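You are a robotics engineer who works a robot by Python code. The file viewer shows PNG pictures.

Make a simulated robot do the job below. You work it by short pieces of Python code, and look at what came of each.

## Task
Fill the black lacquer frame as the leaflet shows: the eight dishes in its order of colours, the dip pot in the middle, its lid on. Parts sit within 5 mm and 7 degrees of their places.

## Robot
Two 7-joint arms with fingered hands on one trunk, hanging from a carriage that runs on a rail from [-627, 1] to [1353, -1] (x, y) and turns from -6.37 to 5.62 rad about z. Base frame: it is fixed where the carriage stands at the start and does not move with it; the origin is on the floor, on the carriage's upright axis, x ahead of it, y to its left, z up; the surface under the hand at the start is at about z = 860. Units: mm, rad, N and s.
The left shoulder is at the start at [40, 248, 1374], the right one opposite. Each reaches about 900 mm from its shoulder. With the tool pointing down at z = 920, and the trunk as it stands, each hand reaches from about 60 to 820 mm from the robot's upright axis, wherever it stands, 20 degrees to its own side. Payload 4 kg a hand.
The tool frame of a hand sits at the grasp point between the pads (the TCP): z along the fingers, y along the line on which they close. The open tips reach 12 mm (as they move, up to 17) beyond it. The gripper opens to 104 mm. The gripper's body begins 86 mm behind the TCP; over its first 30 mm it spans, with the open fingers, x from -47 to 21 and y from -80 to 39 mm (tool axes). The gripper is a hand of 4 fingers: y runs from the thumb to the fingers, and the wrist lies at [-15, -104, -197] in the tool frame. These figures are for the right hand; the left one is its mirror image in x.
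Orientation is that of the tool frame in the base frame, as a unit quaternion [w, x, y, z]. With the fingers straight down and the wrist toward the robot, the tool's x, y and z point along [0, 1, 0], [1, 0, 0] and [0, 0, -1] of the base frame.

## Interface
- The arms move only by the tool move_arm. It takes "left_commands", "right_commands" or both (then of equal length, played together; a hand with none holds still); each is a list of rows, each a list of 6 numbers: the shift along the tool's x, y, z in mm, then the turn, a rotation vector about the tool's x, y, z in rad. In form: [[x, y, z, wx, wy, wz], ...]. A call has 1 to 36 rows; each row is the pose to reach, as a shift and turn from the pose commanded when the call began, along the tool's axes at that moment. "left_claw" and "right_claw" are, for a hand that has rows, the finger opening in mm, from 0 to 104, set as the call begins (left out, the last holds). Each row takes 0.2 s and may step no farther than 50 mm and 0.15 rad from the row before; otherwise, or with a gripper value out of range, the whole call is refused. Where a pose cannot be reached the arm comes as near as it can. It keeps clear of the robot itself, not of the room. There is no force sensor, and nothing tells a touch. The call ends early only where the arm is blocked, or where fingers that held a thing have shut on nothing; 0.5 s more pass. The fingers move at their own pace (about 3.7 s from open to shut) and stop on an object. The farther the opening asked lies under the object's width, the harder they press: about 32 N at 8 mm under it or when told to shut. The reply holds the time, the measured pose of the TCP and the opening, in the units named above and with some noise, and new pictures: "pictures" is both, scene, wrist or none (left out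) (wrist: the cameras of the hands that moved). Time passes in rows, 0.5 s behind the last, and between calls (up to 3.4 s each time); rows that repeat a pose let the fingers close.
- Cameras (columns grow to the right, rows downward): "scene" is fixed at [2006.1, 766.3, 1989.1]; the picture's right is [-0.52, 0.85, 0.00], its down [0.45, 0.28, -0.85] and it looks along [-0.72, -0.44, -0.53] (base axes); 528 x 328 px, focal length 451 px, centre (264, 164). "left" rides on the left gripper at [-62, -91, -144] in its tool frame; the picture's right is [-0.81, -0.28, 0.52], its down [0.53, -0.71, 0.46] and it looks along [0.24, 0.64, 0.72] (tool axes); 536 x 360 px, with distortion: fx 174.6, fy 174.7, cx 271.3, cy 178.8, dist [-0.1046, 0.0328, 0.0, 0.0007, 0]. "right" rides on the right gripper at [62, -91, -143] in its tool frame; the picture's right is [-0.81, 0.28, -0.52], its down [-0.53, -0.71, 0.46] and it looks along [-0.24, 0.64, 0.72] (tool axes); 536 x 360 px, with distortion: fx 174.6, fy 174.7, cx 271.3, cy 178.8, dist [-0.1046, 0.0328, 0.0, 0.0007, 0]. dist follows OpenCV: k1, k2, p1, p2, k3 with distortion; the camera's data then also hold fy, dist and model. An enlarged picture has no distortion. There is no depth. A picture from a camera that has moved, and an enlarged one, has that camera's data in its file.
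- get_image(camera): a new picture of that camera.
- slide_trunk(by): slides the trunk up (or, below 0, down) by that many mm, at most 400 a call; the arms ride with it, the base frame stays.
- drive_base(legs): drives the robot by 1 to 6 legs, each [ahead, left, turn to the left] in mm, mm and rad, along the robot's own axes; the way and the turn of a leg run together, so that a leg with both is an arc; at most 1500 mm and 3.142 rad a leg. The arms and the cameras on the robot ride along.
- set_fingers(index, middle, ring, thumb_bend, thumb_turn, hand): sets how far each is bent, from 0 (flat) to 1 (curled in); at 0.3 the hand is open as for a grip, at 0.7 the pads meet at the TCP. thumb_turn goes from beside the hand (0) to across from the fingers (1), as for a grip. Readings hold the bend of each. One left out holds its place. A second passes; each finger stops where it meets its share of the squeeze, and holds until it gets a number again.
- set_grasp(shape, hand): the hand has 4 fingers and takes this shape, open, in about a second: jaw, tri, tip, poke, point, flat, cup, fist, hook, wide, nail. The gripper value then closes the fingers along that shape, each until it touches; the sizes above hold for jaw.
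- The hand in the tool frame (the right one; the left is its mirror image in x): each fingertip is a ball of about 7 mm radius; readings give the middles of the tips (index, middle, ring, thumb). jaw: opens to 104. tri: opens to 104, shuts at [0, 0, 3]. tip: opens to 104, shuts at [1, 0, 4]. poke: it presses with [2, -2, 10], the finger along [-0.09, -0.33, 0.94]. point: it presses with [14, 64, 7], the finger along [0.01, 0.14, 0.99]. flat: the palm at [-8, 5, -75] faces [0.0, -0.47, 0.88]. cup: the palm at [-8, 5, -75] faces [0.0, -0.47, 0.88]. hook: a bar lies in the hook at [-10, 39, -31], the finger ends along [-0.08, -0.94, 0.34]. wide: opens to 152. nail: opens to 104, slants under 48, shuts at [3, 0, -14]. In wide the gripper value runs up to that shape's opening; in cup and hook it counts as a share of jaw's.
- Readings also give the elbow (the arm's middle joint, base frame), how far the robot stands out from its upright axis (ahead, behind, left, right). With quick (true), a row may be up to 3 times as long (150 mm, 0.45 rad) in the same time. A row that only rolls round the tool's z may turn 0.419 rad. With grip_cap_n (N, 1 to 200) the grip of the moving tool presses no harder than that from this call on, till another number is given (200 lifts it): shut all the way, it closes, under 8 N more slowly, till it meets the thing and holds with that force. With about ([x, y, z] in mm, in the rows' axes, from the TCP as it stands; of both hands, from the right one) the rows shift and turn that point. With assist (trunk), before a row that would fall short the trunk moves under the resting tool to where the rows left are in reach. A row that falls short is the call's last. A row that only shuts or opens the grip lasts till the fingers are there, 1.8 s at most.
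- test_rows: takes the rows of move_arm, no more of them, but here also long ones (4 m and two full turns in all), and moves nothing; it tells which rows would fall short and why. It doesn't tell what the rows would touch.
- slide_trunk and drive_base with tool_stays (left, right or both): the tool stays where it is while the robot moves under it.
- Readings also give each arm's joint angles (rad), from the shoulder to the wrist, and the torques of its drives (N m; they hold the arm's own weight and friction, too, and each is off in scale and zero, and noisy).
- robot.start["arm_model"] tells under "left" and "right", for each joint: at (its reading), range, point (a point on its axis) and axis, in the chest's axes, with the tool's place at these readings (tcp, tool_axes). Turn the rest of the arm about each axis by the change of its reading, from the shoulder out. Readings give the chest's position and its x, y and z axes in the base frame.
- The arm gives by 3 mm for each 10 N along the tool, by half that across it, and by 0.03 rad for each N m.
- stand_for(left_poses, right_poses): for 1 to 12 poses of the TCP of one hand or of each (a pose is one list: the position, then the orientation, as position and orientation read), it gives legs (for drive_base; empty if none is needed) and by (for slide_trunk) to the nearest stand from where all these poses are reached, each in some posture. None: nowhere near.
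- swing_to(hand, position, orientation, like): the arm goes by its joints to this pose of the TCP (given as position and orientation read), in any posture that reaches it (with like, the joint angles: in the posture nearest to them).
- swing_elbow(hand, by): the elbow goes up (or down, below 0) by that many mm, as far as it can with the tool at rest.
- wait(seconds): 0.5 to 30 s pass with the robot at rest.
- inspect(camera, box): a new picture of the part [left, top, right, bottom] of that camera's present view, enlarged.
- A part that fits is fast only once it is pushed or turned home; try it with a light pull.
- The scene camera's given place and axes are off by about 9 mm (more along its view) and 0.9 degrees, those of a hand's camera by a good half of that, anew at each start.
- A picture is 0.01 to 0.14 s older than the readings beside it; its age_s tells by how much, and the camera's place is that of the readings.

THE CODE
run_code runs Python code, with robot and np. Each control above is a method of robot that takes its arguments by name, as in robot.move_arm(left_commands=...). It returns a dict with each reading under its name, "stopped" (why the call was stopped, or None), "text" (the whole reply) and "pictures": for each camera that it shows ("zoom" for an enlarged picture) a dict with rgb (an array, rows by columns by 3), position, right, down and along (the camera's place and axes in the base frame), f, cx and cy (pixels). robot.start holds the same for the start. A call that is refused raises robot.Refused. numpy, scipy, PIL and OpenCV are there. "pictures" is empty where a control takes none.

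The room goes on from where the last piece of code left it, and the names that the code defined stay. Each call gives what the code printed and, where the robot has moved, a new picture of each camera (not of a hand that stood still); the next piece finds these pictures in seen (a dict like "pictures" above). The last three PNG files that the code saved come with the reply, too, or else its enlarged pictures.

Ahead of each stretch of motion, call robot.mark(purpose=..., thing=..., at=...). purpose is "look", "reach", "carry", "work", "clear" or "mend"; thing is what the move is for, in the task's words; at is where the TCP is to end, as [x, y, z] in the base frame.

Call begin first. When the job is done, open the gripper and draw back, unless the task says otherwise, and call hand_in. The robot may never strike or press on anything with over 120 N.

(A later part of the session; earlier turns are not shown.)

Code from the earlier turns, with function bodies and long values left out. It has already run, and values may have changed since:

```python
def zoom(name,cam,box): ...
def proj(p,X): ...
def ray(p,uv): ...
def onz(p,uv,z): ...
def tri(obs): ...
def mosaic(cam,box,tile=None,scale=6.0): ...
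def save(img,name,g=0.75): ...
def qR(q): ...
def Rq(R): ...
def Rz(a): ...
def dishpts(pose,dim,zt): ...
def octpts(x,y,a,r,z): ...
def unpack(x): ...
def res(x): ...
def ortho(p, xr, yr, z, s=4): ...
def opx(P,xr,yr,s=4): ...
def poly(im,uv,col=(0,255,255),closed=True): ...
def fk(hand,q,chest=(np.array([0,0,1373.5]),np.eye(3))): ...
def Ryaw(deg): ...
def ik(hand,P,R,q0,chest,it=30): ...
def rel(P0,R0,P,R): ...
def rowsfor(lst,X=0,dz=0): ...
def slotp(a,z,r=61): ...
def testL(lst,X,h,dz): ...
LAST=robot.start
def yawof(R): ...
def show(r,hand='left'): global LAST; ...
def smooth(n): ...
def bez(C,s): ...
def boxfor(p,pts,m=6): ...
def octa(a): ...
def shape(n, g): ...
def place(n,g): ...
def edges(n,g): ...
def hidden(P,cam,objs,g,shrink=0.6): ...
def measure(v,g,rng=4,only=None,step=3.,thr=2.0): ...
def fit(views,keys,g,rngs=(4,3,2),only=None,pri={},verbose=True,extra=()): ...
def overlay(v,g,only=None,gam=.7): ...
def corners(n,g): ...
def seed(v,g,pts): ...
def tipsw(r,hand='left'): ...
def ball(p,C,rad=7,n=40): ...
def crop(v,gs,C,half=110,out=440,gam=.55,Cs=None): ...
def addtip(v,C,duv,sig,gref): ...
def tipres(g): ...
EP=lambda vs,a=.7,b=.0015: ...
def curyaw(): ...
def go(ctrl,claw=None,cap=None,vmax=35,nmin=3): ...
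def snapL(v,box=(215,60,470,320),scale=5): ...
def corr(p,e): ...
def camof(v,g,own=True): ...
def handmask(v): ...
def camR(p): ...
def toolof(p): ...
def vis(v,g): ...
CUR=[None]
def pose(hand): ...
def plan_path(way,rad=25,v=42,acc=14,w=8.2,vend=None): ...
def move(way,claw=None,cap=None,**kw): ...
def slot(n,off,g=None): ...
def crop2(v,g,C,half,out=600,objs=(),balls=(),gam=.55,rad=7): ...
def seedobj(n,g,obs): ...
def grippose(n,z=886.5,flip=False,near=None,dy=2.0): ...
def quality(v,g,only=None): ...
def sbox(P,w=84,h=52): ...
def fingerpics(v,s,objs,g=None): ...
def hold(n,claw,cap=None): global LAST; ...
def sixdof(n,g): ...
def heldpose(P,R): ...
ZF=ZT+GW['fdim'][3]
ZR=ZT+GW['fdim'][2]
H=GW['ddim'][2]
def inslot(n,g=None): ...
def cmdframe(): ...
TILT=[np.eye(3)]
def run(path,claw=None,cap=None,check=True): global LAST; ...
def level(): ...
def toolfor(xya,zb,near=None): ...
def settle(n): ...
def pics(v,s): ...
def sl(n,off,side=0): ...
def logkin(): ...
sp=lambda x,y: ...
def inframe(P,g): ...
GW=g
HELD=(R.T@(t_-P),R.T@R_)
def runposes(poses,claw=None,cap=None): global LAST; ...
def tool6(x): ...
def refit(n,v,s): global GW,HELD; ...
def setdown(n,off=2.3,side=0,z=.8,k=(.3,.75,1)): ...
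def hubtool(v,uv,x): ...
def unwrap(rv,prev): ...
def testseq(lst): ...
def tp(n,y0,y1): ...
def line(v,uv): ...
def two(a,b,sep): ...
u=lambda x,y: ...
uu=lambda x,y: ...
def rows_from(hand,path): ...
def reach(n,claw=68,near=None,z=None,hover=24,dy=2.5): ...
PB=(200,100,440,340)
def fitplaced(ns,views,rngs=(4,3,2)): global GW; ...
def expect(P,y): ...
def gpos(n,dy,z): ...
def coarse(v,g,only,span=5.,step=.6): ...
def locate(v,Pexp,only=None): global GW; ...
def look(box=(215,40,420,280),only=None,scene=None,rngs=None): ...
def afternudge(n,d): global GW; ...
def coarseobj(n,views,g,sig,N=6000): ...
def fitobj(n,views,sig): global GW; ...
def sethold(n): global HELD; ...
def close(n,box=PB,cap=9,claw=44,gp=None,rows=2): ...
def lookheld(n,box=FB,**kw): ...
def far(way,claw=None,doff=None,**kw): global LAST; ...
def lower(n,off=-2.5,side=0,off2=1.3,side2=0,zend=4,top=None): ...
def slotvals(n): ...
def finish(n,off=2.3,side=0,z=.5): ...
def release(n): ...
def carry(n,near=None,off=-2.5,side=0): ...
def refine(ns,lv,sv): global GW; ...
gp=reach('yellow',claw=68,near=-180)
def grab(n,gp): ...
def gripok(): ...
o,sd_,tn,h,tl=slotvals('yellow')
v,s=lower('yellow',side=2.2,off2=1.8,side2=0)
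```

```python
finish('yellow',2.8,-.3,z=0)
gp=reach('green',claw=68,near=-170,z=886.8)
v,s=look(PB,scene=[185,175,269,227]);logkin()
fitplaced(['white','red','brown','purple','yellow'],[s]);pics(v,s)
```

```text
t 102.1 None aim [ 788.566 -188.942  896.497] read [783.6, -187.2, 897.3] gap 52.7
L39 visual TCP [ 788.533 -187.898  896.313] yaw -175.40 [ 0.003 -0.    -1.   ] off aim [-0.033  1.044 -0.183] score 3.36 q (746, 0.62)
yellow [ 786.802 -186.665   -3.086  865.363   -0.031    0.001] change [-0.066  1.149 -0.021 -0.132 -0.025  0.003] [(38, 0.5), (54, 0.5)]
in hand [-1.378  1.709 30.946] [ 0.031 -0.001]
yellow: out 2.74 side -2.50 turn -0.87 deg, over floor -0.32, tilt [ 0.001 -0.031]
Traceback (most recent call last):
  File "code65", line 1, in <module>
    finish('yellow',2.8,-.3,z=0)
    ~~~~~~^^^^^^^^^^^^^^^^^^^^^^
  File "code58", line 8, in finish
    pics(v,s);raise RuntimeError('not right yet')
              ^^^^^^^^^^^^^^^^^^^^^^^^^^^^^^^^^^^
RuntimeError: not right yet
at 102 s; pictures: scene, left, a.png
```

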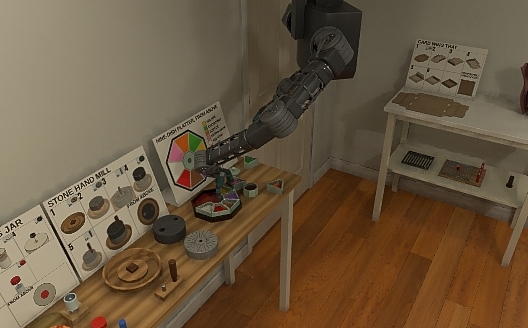

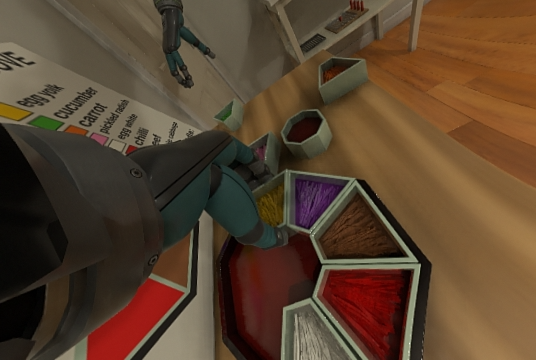

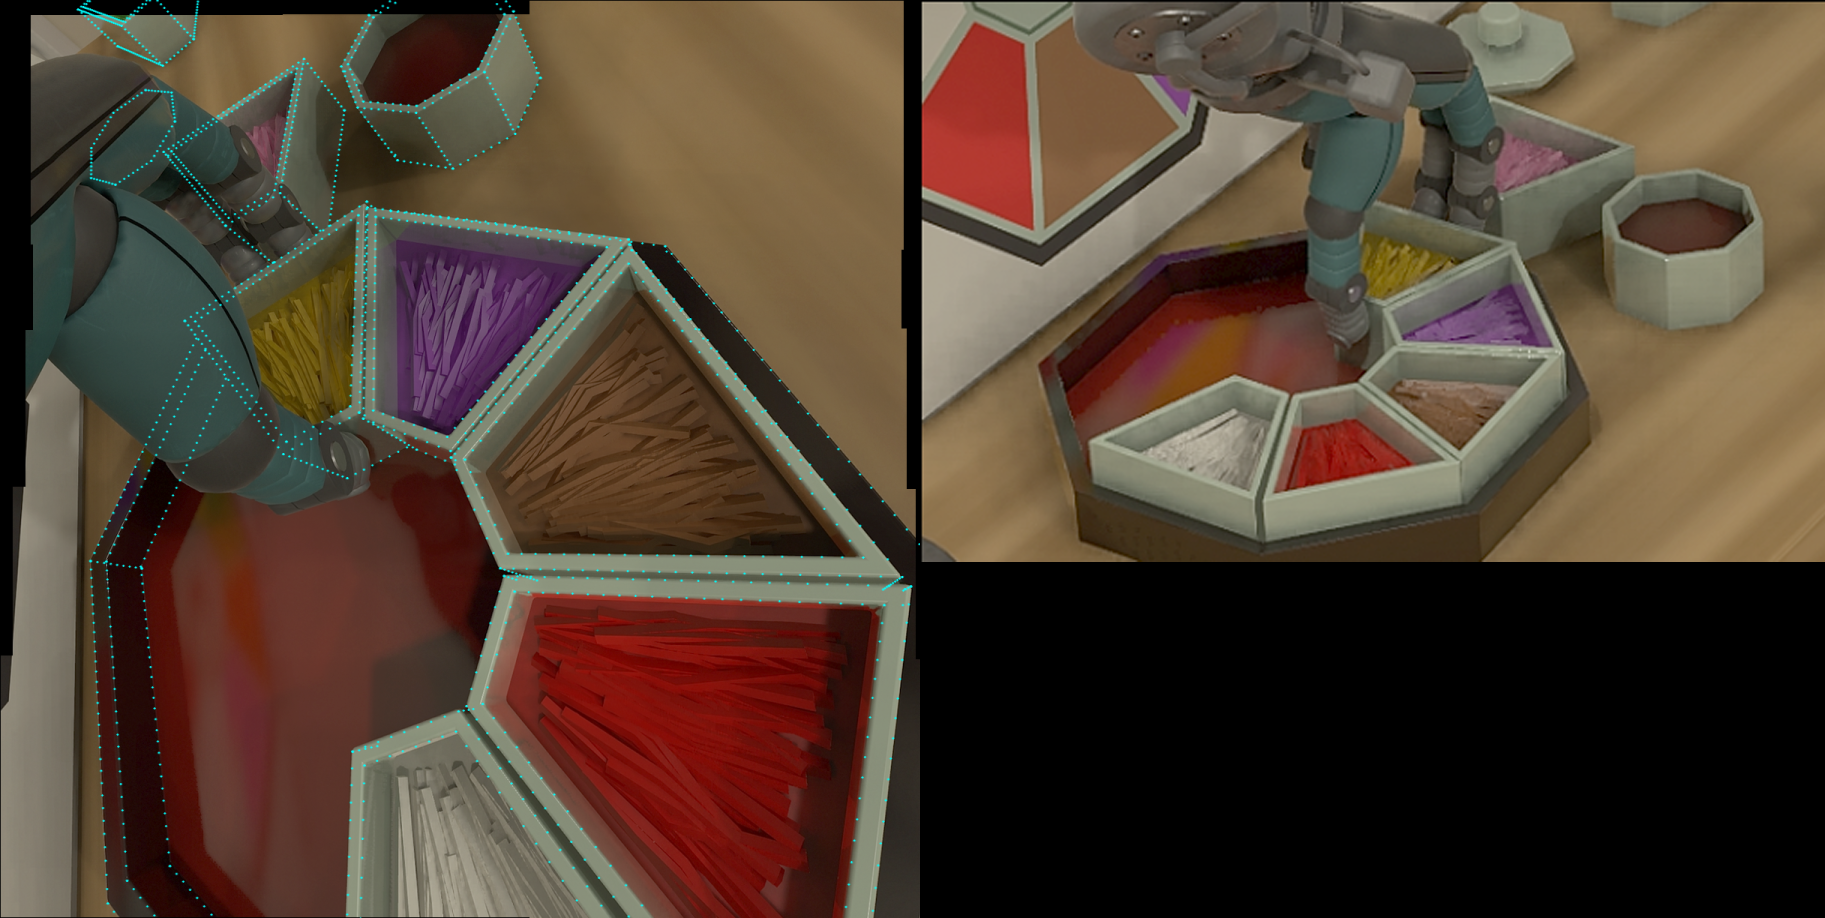

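```python
GW['yellow']=np.r_[sl('yellow',2.7,-1.4),ZF,0,0]
release('yellow')
gp=reach('green',claw=68,near=-170,z=886.8)
v,s=look(PB,scene=[185,175,269,227]);logkin()
fitplaced(['white','red','brown','purple','yellow'],[s]);pics(v,s)
```

```text
t 103.2 None gap 69.5 [[-8.9, 41.4, 3.7], [8.7, 40.7, 3.9], [24.6, -7.7, -56.7], [-0.8, -42.0, 2.3]] [0.44, 0.44, 0.96, 0.43, 0.99]
t 106.9 17 rows, aim [ 519.7 -243.8  910.8 -170.2] read [514.9, -244.0, 909.0] -170.3 gap 69.7 q [ 0.94  0.35 -1.83  1.48  1.66 -0.76 -1.26] [766.1, 29.3, 1283.6] [[-8.9, 41.4, 3.7], [8.7, 40.7, 3.9], [25.2, -7.7, -56.4], [-0.8, -42.0, 2.3]]
L40 visual TCP [ 518.854 -243.627  910.661] yaw -170.35 [ 0.002  0.002 -1.   ] off aim [-0.802  0.176 -0.139] score 3.50 q (177, 0.5)
vis-cmd [4.658 1.023 0.034] yaw -170.16596316331857
white: out 2.43 side -0.65 turn -0.60 deg, over floor 0.00, tilt [0. 0.]
red: out 2.53 side -0.29 turn 0.46 deg, over floor -0.00, tilt [-0. -0.]
brown: out 1.19 side -0.42 turn 0.40 deg, over floor 0.00, tilt [-0.  0.]
purple: out 1.75 side -1.10 turn 0.60 deg, over floor -0.00, tilt [-0. -0.]
yellow: out 2.18 side -0.92 turn 0.49 deg, over floor -0.00, tilt [ 0. -0.]
[(515, 0.13)] frame [(463, 0.47)]
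at 107 s; pictures: scene, left, a.png
```

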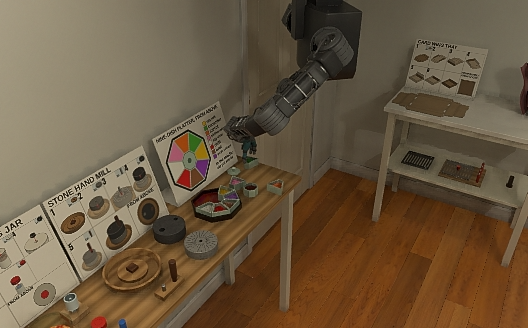

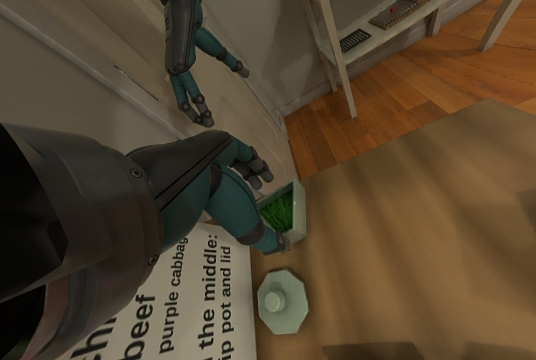

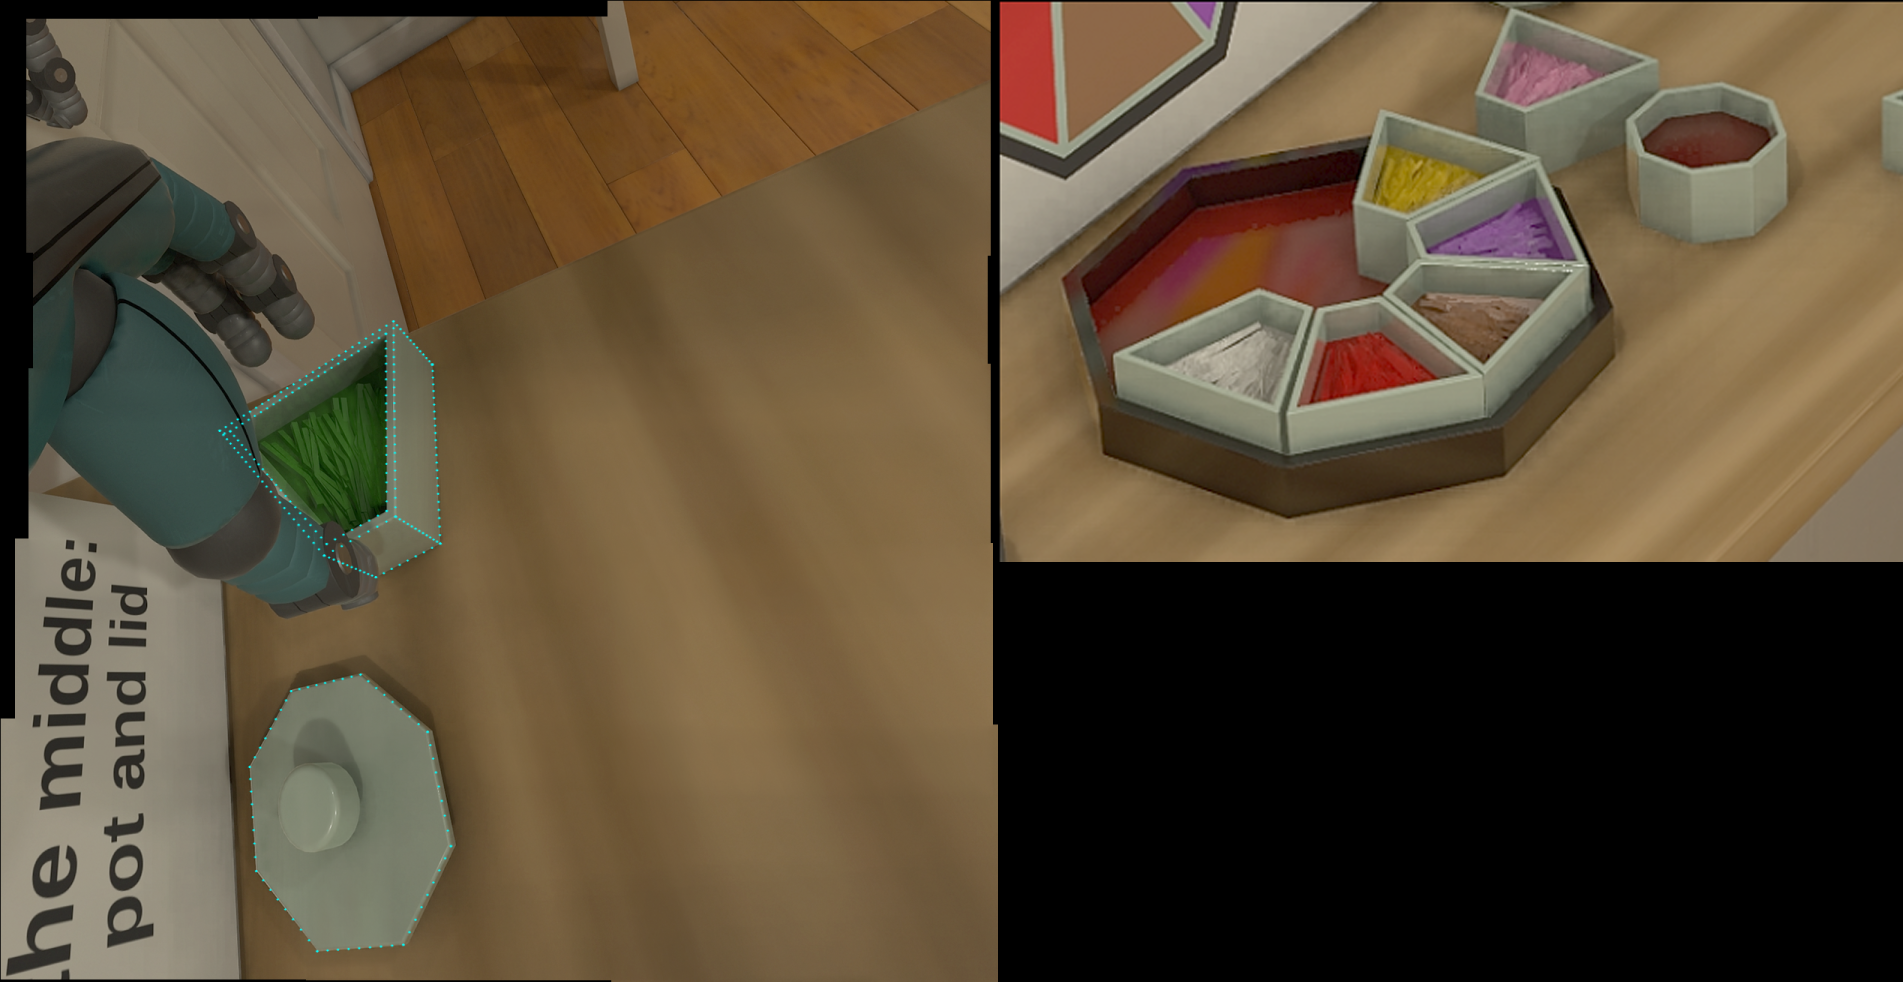

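```python
LIDV=v
v,s=grab('green',gp)
v,s=carry('green',near=-131,side=1.5)
```

```text
t 108.4 6 rows, aim [ 519.7 -243.8  886.8 -170.2] read [515.2, -244.5, 887.1] -169.8 gap 69.7 q [ 0.89  0.32 -1.82  1.4   1.66 -0.75 -1.31]
t 109.9 None gap 52.5 [[-8.4, 31.7, 4.4], [9.3, 33.1, 3.8], [25.2, -5.5, -63.0], [-0.6, -36.5, 2.8]] [0.5, 0.5, 1.0, 0.5, 1.0]
L41 visual TCP [ 518.706 -244.239  885.626] yaw -169.82 [ 0.005 -0.001 -1.   ] off aim [-0.951 -0.436 -1.174] score 3.96 q (53, 0.25)
green [ 518.308 -244.233   -2.971  857.602    0.002    0.013] change [ 1.115 -0.003 -0.001 -0.114  0.002  0.013] [(98, 0.5), (86, 0.75)]
in hand [-0.127  0.511 28.022] [0.    0.009]
[[-8.4, 31.7, 4.4], [9.3, 33.1, 3.8], [25.2, -5.5, -63.0], [-0.6, -36.5, 2.8]]
t 114.2 20 rows, aim [ 812.8 -227.5  935.4 -130.5] read [807.8, -228.6, 934.5] -130.6 gap 52.4 q [ 0.94  0.72 -1.57  1.26  1.96 -0.73 -1.34] [819.6, 133.6, 1317.9] [[-8.4, 31.7, 4.4], [9.3, 32.0, 3.8], [24.7, -4.9, -64.3], [-0.6, -36.5, 2.8]]
L42 visual TCP [ 810.751 -227.723  934.07 ] yaw -130.42 [-0.  0. -1.] off aim [-2.033 -0.244 -1.281] score 3.62 q (920, 0.5)
green [ 810.539 -228.425   -2.29   905.922   -0.       0.004] change [ 0.22  -0.405 -0.007 -0.126  0.    -0.005] [(92, 0.5), (153, 0.25)]
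in hand [ 0.303  0.677 28.148] [-0.     0.004]
green: out -0.83 side 0.55 turn -0.28 deg, over floor 40.24, tilt [-0.002 -0.003]
vis-cmd [ 2.128  1.48  -1.104] yaw -130.52805171051597
at 114 s; pictures: scene, left, a.png
```

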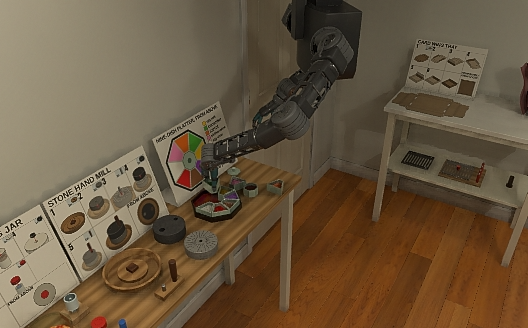

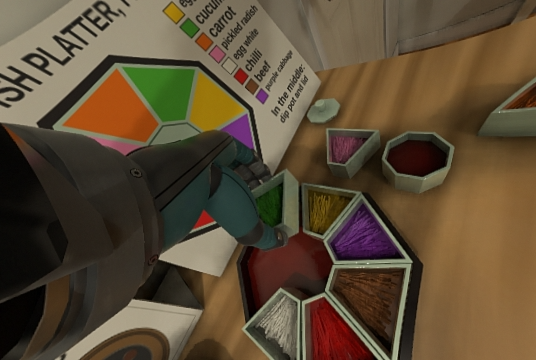

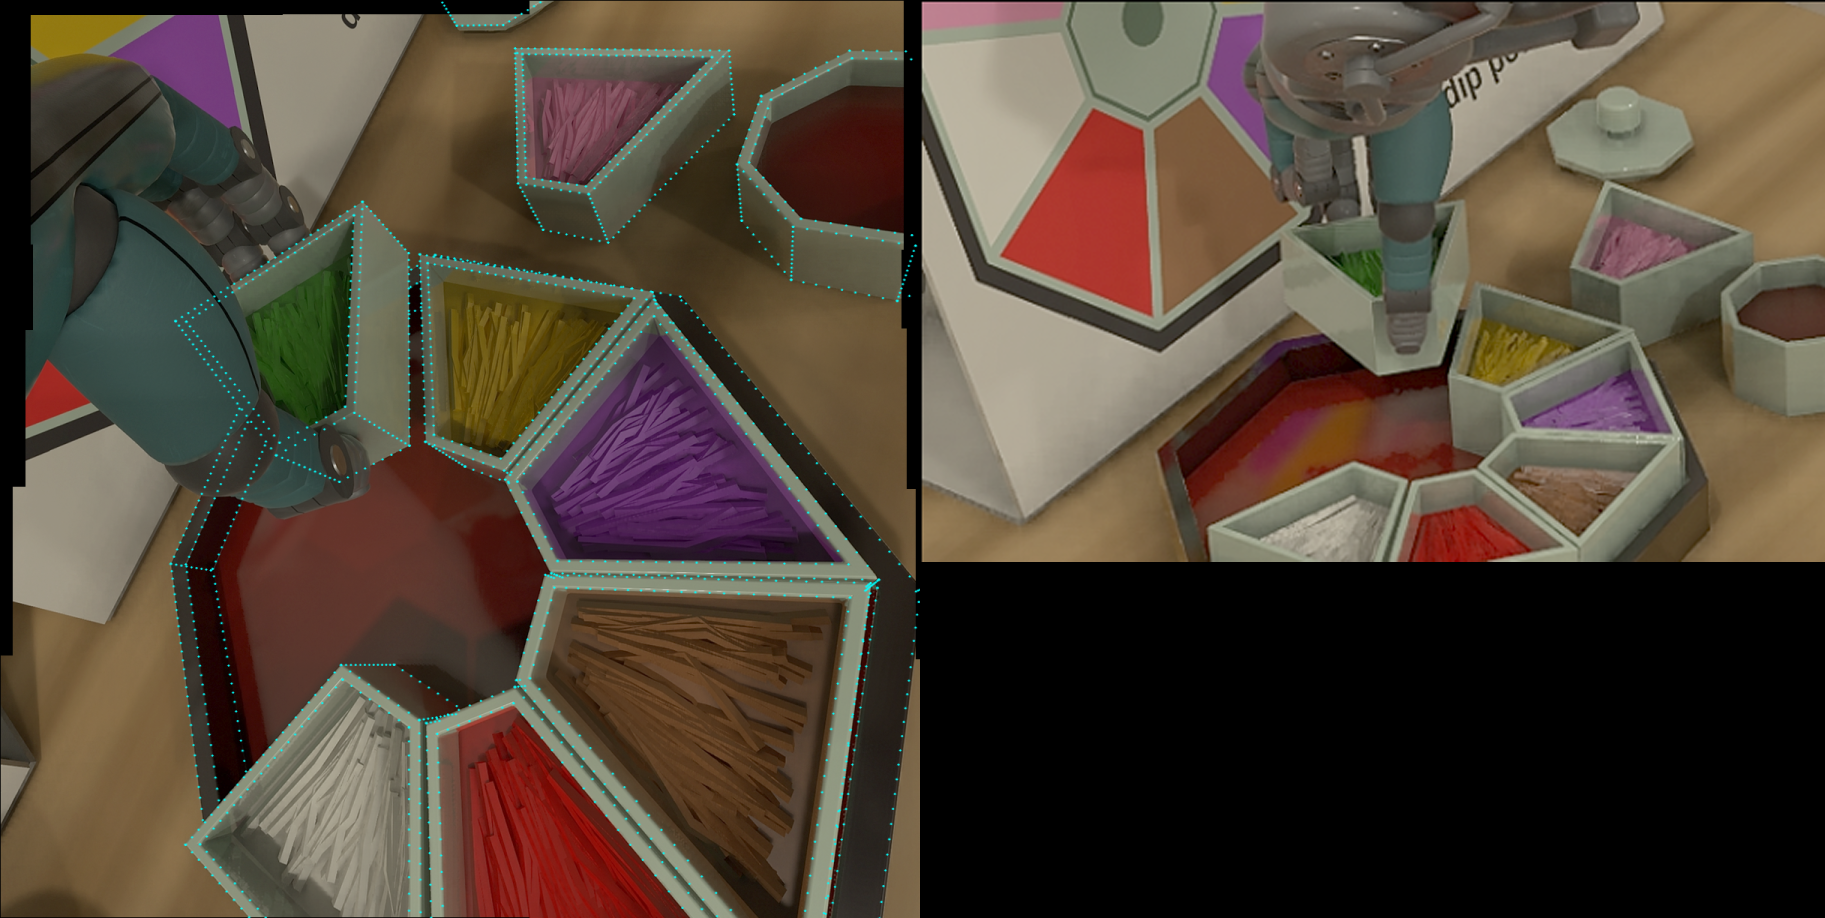

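```python
v,s=lower('green',off=-1.5,side=1.3,off2=2.0,side2=-.3)
```

```text
t 116.2 9 rows, aim [ 808.3 -229.3  897.8 -130.1] read [807.0, -231.7, 897.8] -130.6 gap 52.5 q [ 0.89  0.65 -1.57  1.14  2.01 -0.71 -1.44]
L43 visual TCP [ 809.057 -230.436  898.193] yaw -130.43 [ 0.003  0.    -1.   ] off aim [ 0.8   -1.133  0.367] score 3.36 q (703, 0.75)
green [ 807.772 -230.742   -2.275  869.866   -0.012   -0.001] change [-1.162  0.397  0.015 -0.179 -0.014 -0.007] [(56, 0.63), (134, 0.25)]
in hand [-0.839  1.128 28.323] [ 0.014 -0.004]
green: out 2.74 side -0.03 turn 0.58 deg, over floor 4.19, tilt [ 0.01  -0.007]
at 116 s; pictures: scene, left, a.png
```

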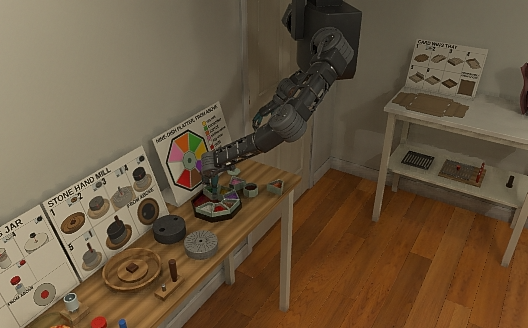

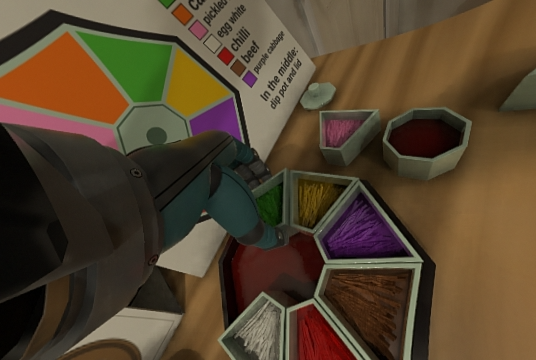

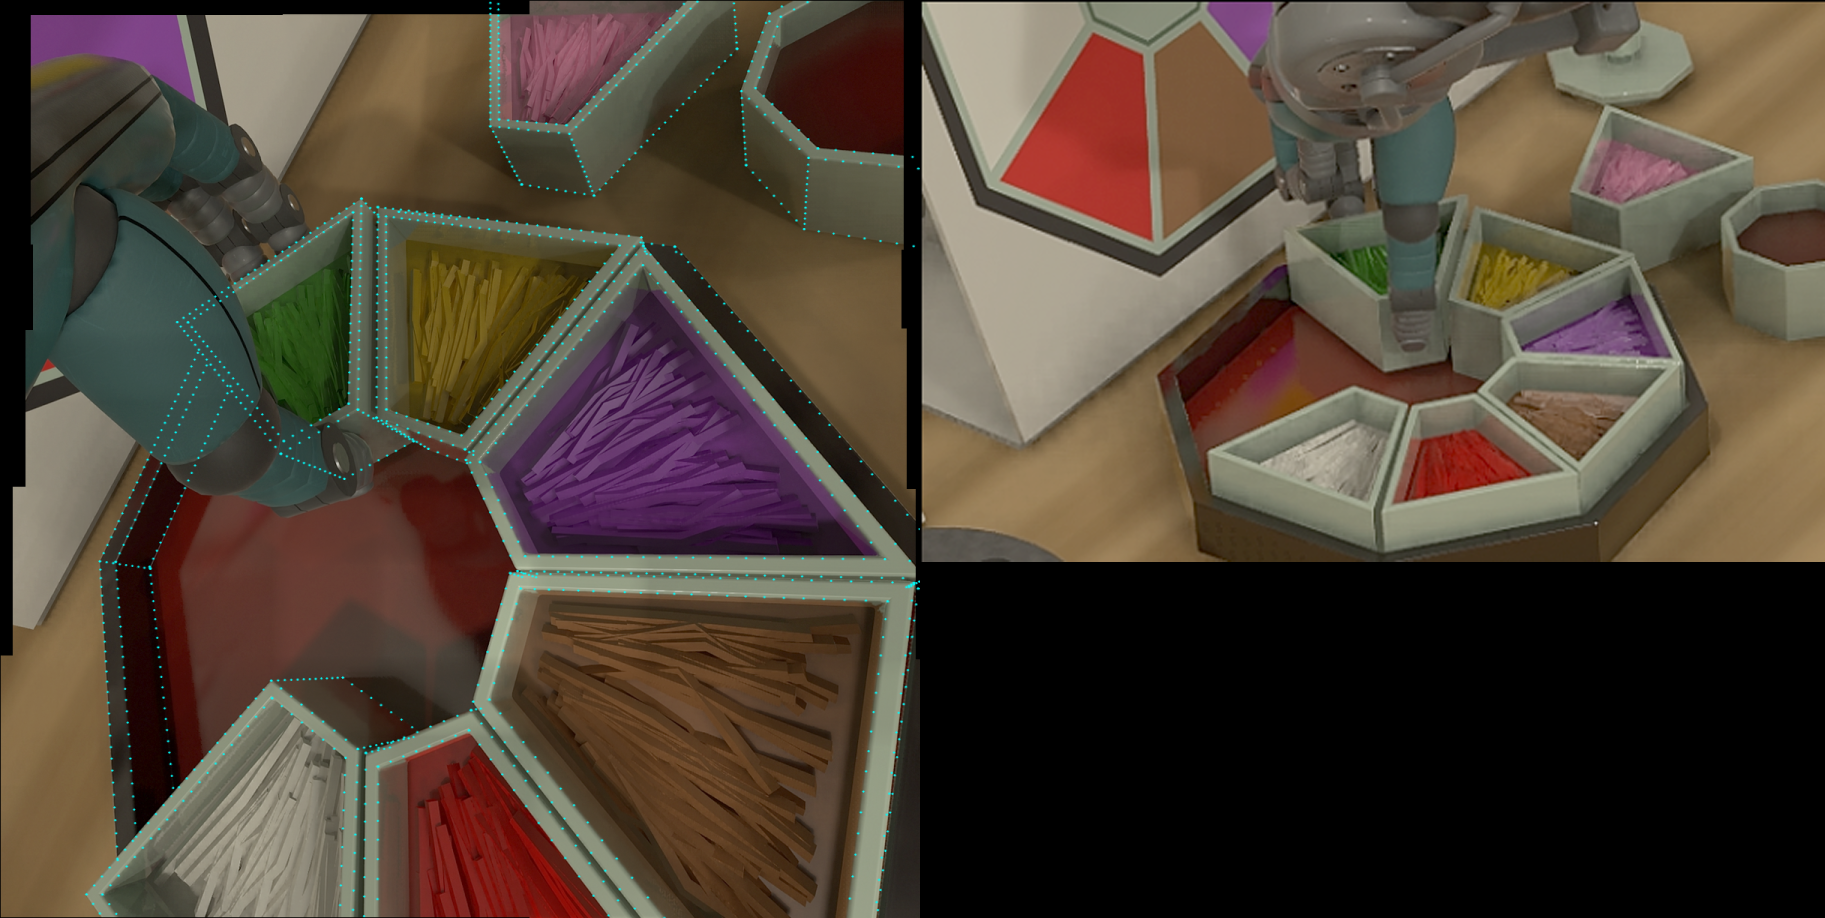

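```python
finish('green',2.8,-.7,z=.7)
gp=reach('pink',claw=65,near=-180,z=887)
v,s=look(PB,scene=[185,175,269,227]);logkin()
PL_=['white','red','brown','purple','yellow','green']
fitplaced(PL_,[v,s]);pics(v,s)
```

```text
t 117.1 None aim [ 808.227 -229.862  894.714] read [805.0, -230.2, 895.0] gap 52.6
L44 visual TCP [ 807.974 -229.335  895.47 ] yaw -130.81 [ 0.011 -0.007 -1.   ] off aim [-0.253  0.527  0.756] score 3.64 q (699, 0.75)
green [ 807.42  -229.87    -2.284  867.282    0.008   -0.002] change [ 0.506 -0.031 -0.003  0.145  0.009 -0.   ] [(41, 0.5), (114, 0.03)]
in hand [-0.434  0.821 28.184] [ 0.005 -0.004]
green: out 2.31 side -0.86 turn 0.04 deg, over floor 1.60, tilt [-0.005  0.007]
t 118.3 None gap 68.3 [[-8.5, 40.9, 4.0], [8.6, 41.0, 4.2], [25.1, -7.2, -57.1], [-0.4, -41.8, 2.6]] [0.44, 0.44, 0.96, 0.44, 0.99]
t 121.4 14 rows, aim [ 698.2 -195.7  911.  -180.2] read [692.4, -194.6, 912.1] 179.8 gap 64.3 q [ 0.95  0.56 -1.69  1.29  1.88 -1.08 -1.85] [802.5, 85.9, 1302.5] [[-8.5, 38.4, 3.9], [8.7, 40.7, 3.4], [25.0, -7.7, -54.8], [0.0, -40.0, 2.8]]
L45 visual TCP [ 696.059 -195.956  910.671] yaw 179.77 [-0.001 -0.002 -1.   ] off aim [-2.12  -0.297 -0.329] score 3.31 q (690, 0.5)
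vis-cmd [ 4.186 -0.728 -0.154] yaw 179.79537308603415
white: out 2.40 side -0.69 turn -0.58 deg, over floor 0.00, tilt [0. 0.]
red: out 2.53 side -0.29 turn 0.42 deg, over floor -0.00, tilt [-0.  0.]
brown: out 1.15 side -0.33 turn 0.44 deg, over floor -0.01, tilt [-0.  0.]
purple: out 1.63 side -0.96 turn 0.45 deg, over floor 0.04, tilt [ 0. -0.]
yellow: out 2.04 side -1.07 turn 0.56 deg, over floor 0.02, tilt [ 0.    -0.001]
green: out 2.70 side -0.48 turn 0.10 deg, over floor -0.01, tilt [0. 0.]
[(247, 0.5), (647, 0.18)] frame [(51, 1.5), (395, 0.25)]
at 121 s; pictures: scene, left, a.png
```

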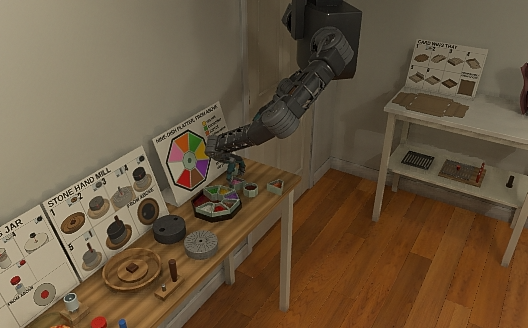

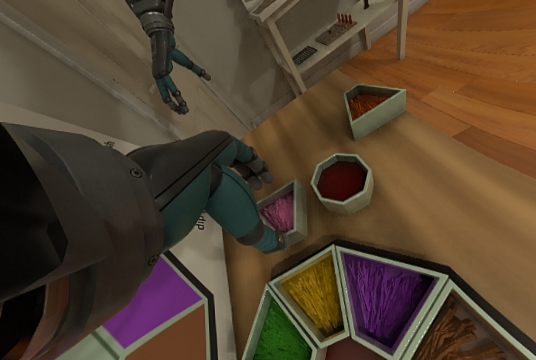

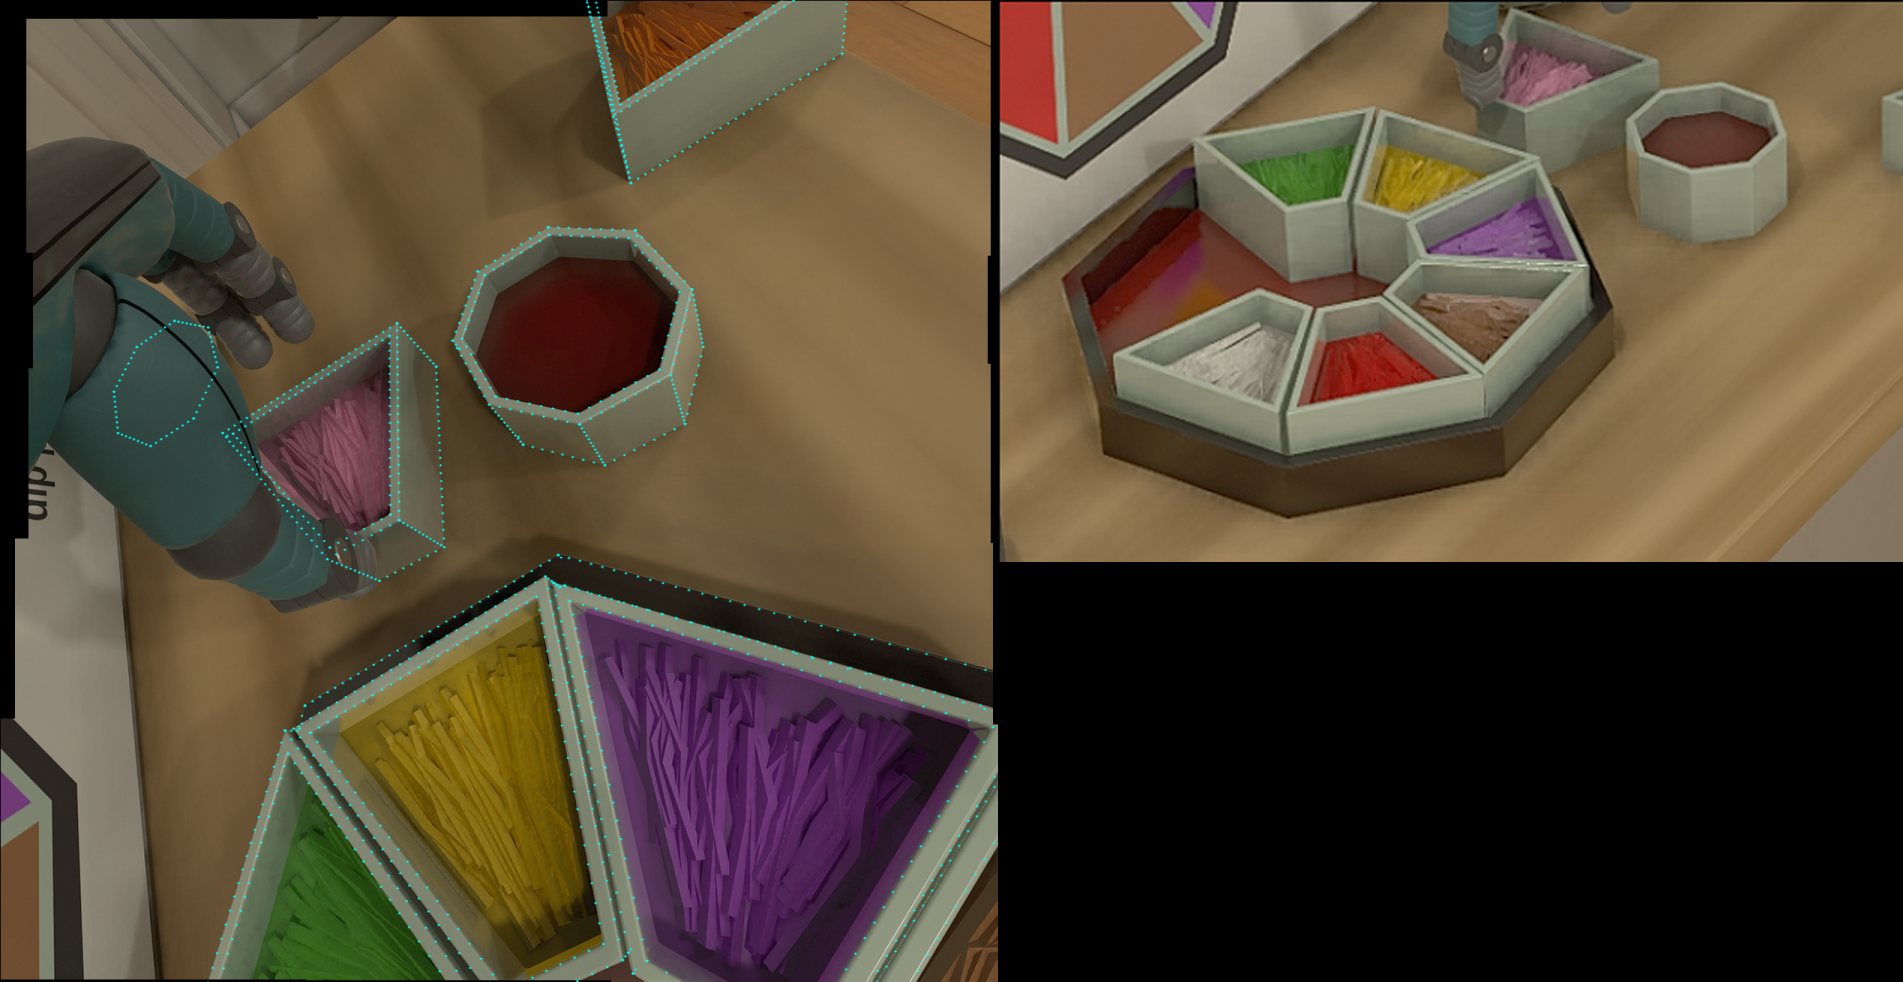

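```python
v,s=grab('pink',gp)
v,s=carry('pink',near=-41,side=-3)
```

```text
t 122.8 6 rows, aim [ 698.2 -195.7  887.  -180.2] read [693.9, -194.4, 886.6] 179.8 gap 64.3 q [ 0.91  0.52 -1.68  1.2   1.88 -1.08 -1.91]
t 124.3 None gap 52.7 [[-7.6, 34.3, 3.5], [8.9, 34.3, 4.1], [25.1, -7.0, -63.0], [-0.1, -34.8, 2.6]] [0.49, 0.5, 1.0, 0.5, 1.0]
L46 visual TCP [ 698.588 -195.375  887.214] yaw 179.80 [-0.002 -0.003 -1.   ] off aim [0.409 0.284 0.214] score 3.29 q (508, 0.5)
pink [ 696.516 -195.529    3.149  857.719    0.004    0.004] change [0.837 0.121 0.011 0.002 0.004 0.004] [(102, 0.25), (74, 0.25)]
in hand [ 0.083  2.025 29.499] [-0.001  0.006]
[[-7.6, 34.3, 3.5], [8.9, 34.3, 4.1], [25.1, -7.0, -63.0], [-0.1, -34.8, 2.6]]
t 129.4 24 rows, aim [ 886.  -222.2  936.8  -41.5] read [886.2, -222.5, 937.7] -41.6 gap 52.7 q [ 0.64  0.77 -1.24  1.53  0.3  -0.84  1.17] [787.6, 178.4, 1278.6] [[-7.6, 34.3, 3.5], [8.9, 34.3, 4.1], [25.3, -5.5, -64.5], [-0.1, -34.8, 2.6]]
L47 visual TCP [ 885.357 -222.621  936.804] yaw -41.58 [-0.005 -0.002 -1.   ] off aim [-0.677 -0.421 -0.025] score 3.30 q (594, 0.5)
pink [ 887.056 -223.743   -0.719  907.102    0.007    0.012] change [ 0.27   0.231 -0.004 -0.198  0.01   0.004] [(96, 0.5), (158, 0.25)]
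in hand [ 0.436  2.074 29.696] [-0.011  0.01 ]
pink: out -2.74 side -3.56 turn -0.27 deg, over floor 41.42, tilt [ 0.005 -0.013]
vis-cmd [-0.454 -0.351 -0.121] yaw -41.524767223269905
at 129 s; pictures: scene, left, a.png
```

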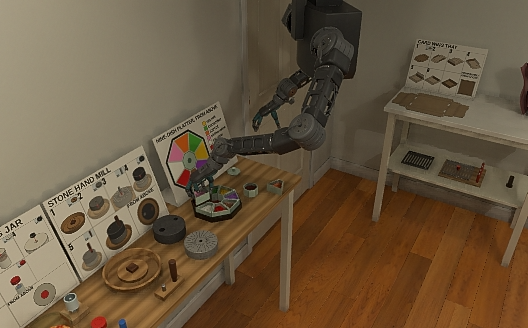

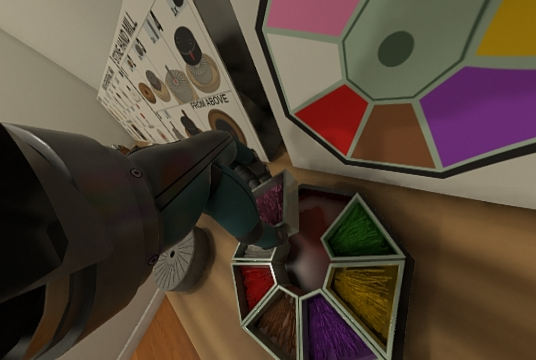

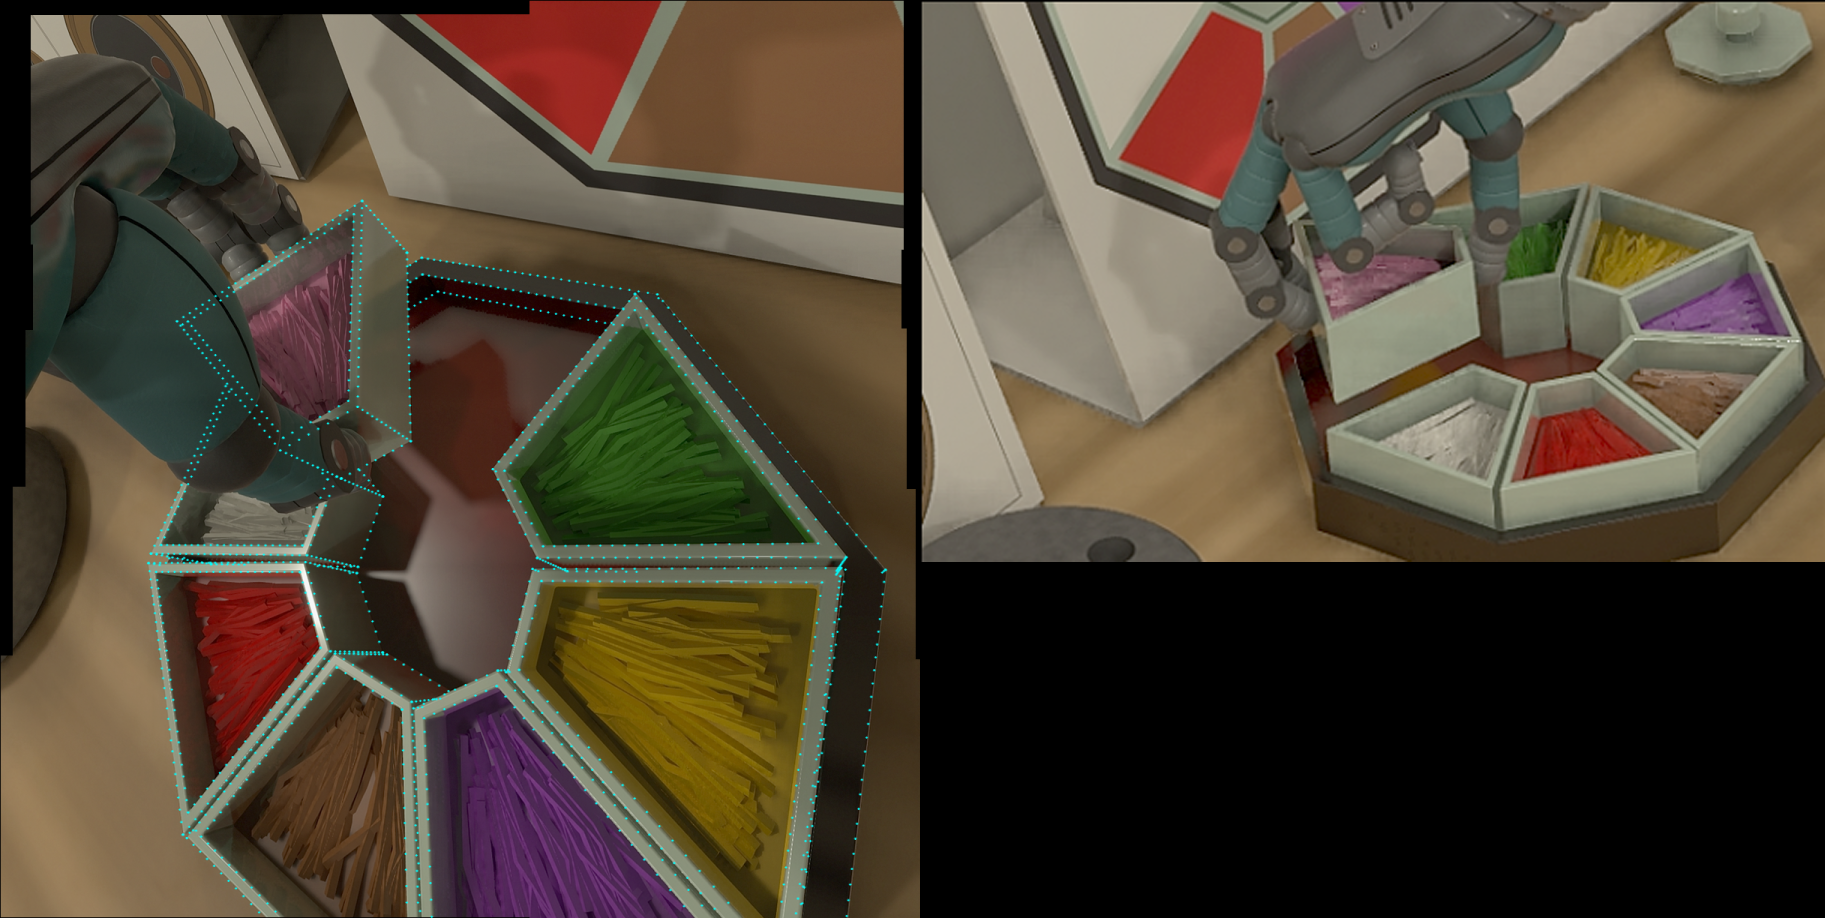

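```python
def lower(n,off=-2.5,side=0,off2=1.3,side2=0,zend=4,top=None):
    P,R=CUR[0]
    if np.abs(GW[n][4:]).max()>.02: level()
    else: TILT[0]=Ryaw(yawof(R)).T@R
    way=[toolfor(sl(n,*(top or (off,side))),ZF+H+3),toolfor(sl(n,off,side),ZR-3),toolfor(sl(n,off2,side2),ZF+zend)]
    move(way,v=8,acc=3,rad=2)
    v,s=lookheld(n);pics(v,s);return v,s
def setdown(n,off=2.3,side=0,z=.8,k=(.3,.75,1)):
    x0=GW[n].copy();x1=np.r_[sl(n,off,side),ZF+z,0,0];x1[2]+=2*np.pi*np.round((x0[2]-x1[2])/2/np.pi)
    if np.abs(x0[4:]).max()<.022: x1[4:]=x0[4:]
    return runposes([tool6(x0+(x1-x0)*np.array([min(1,u*1.6)]*3+[u]+[min(1,u*1.6)]*2)) for u in k])
SIDEV2=(v,s)
v,s=lower('pink',off=-2.5,side=-3.2,off2=1.9,side2=-.3)
```

```text
t 131.6 9 rows, aim [ 891.  -223.2  899.4  -41.3] read [891.3, -223.1, 898.7] -41.3 gap 52.7 q [ 0.61  0.7  -1.24  1.4   0.25 -0.76  1.18]
L48 visual TCP [ 891.112 -223.092  899.085] yaw -41.23 [-0.003 -0.004 -1.   ] off aim [ 0.119  0.116 -0.295] score 3.43 q (498, 0.75)
pink [ 892.246 -224.619   -0.725  869.591   -0.014    0.003] change [-0.633 -0.372 -0.012  0.203 -0.02  -0.006] [(84, 0.25), (108, 0.25)]
in hand [-0.263  1.843 29.496] [0.009 0.004]
pink: out 1.75 side -0.82 turn -0.60 deg, over floor 3.91, tilt [0.011 0.008]
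at 132 s; pictures: scene, left, a.png
```

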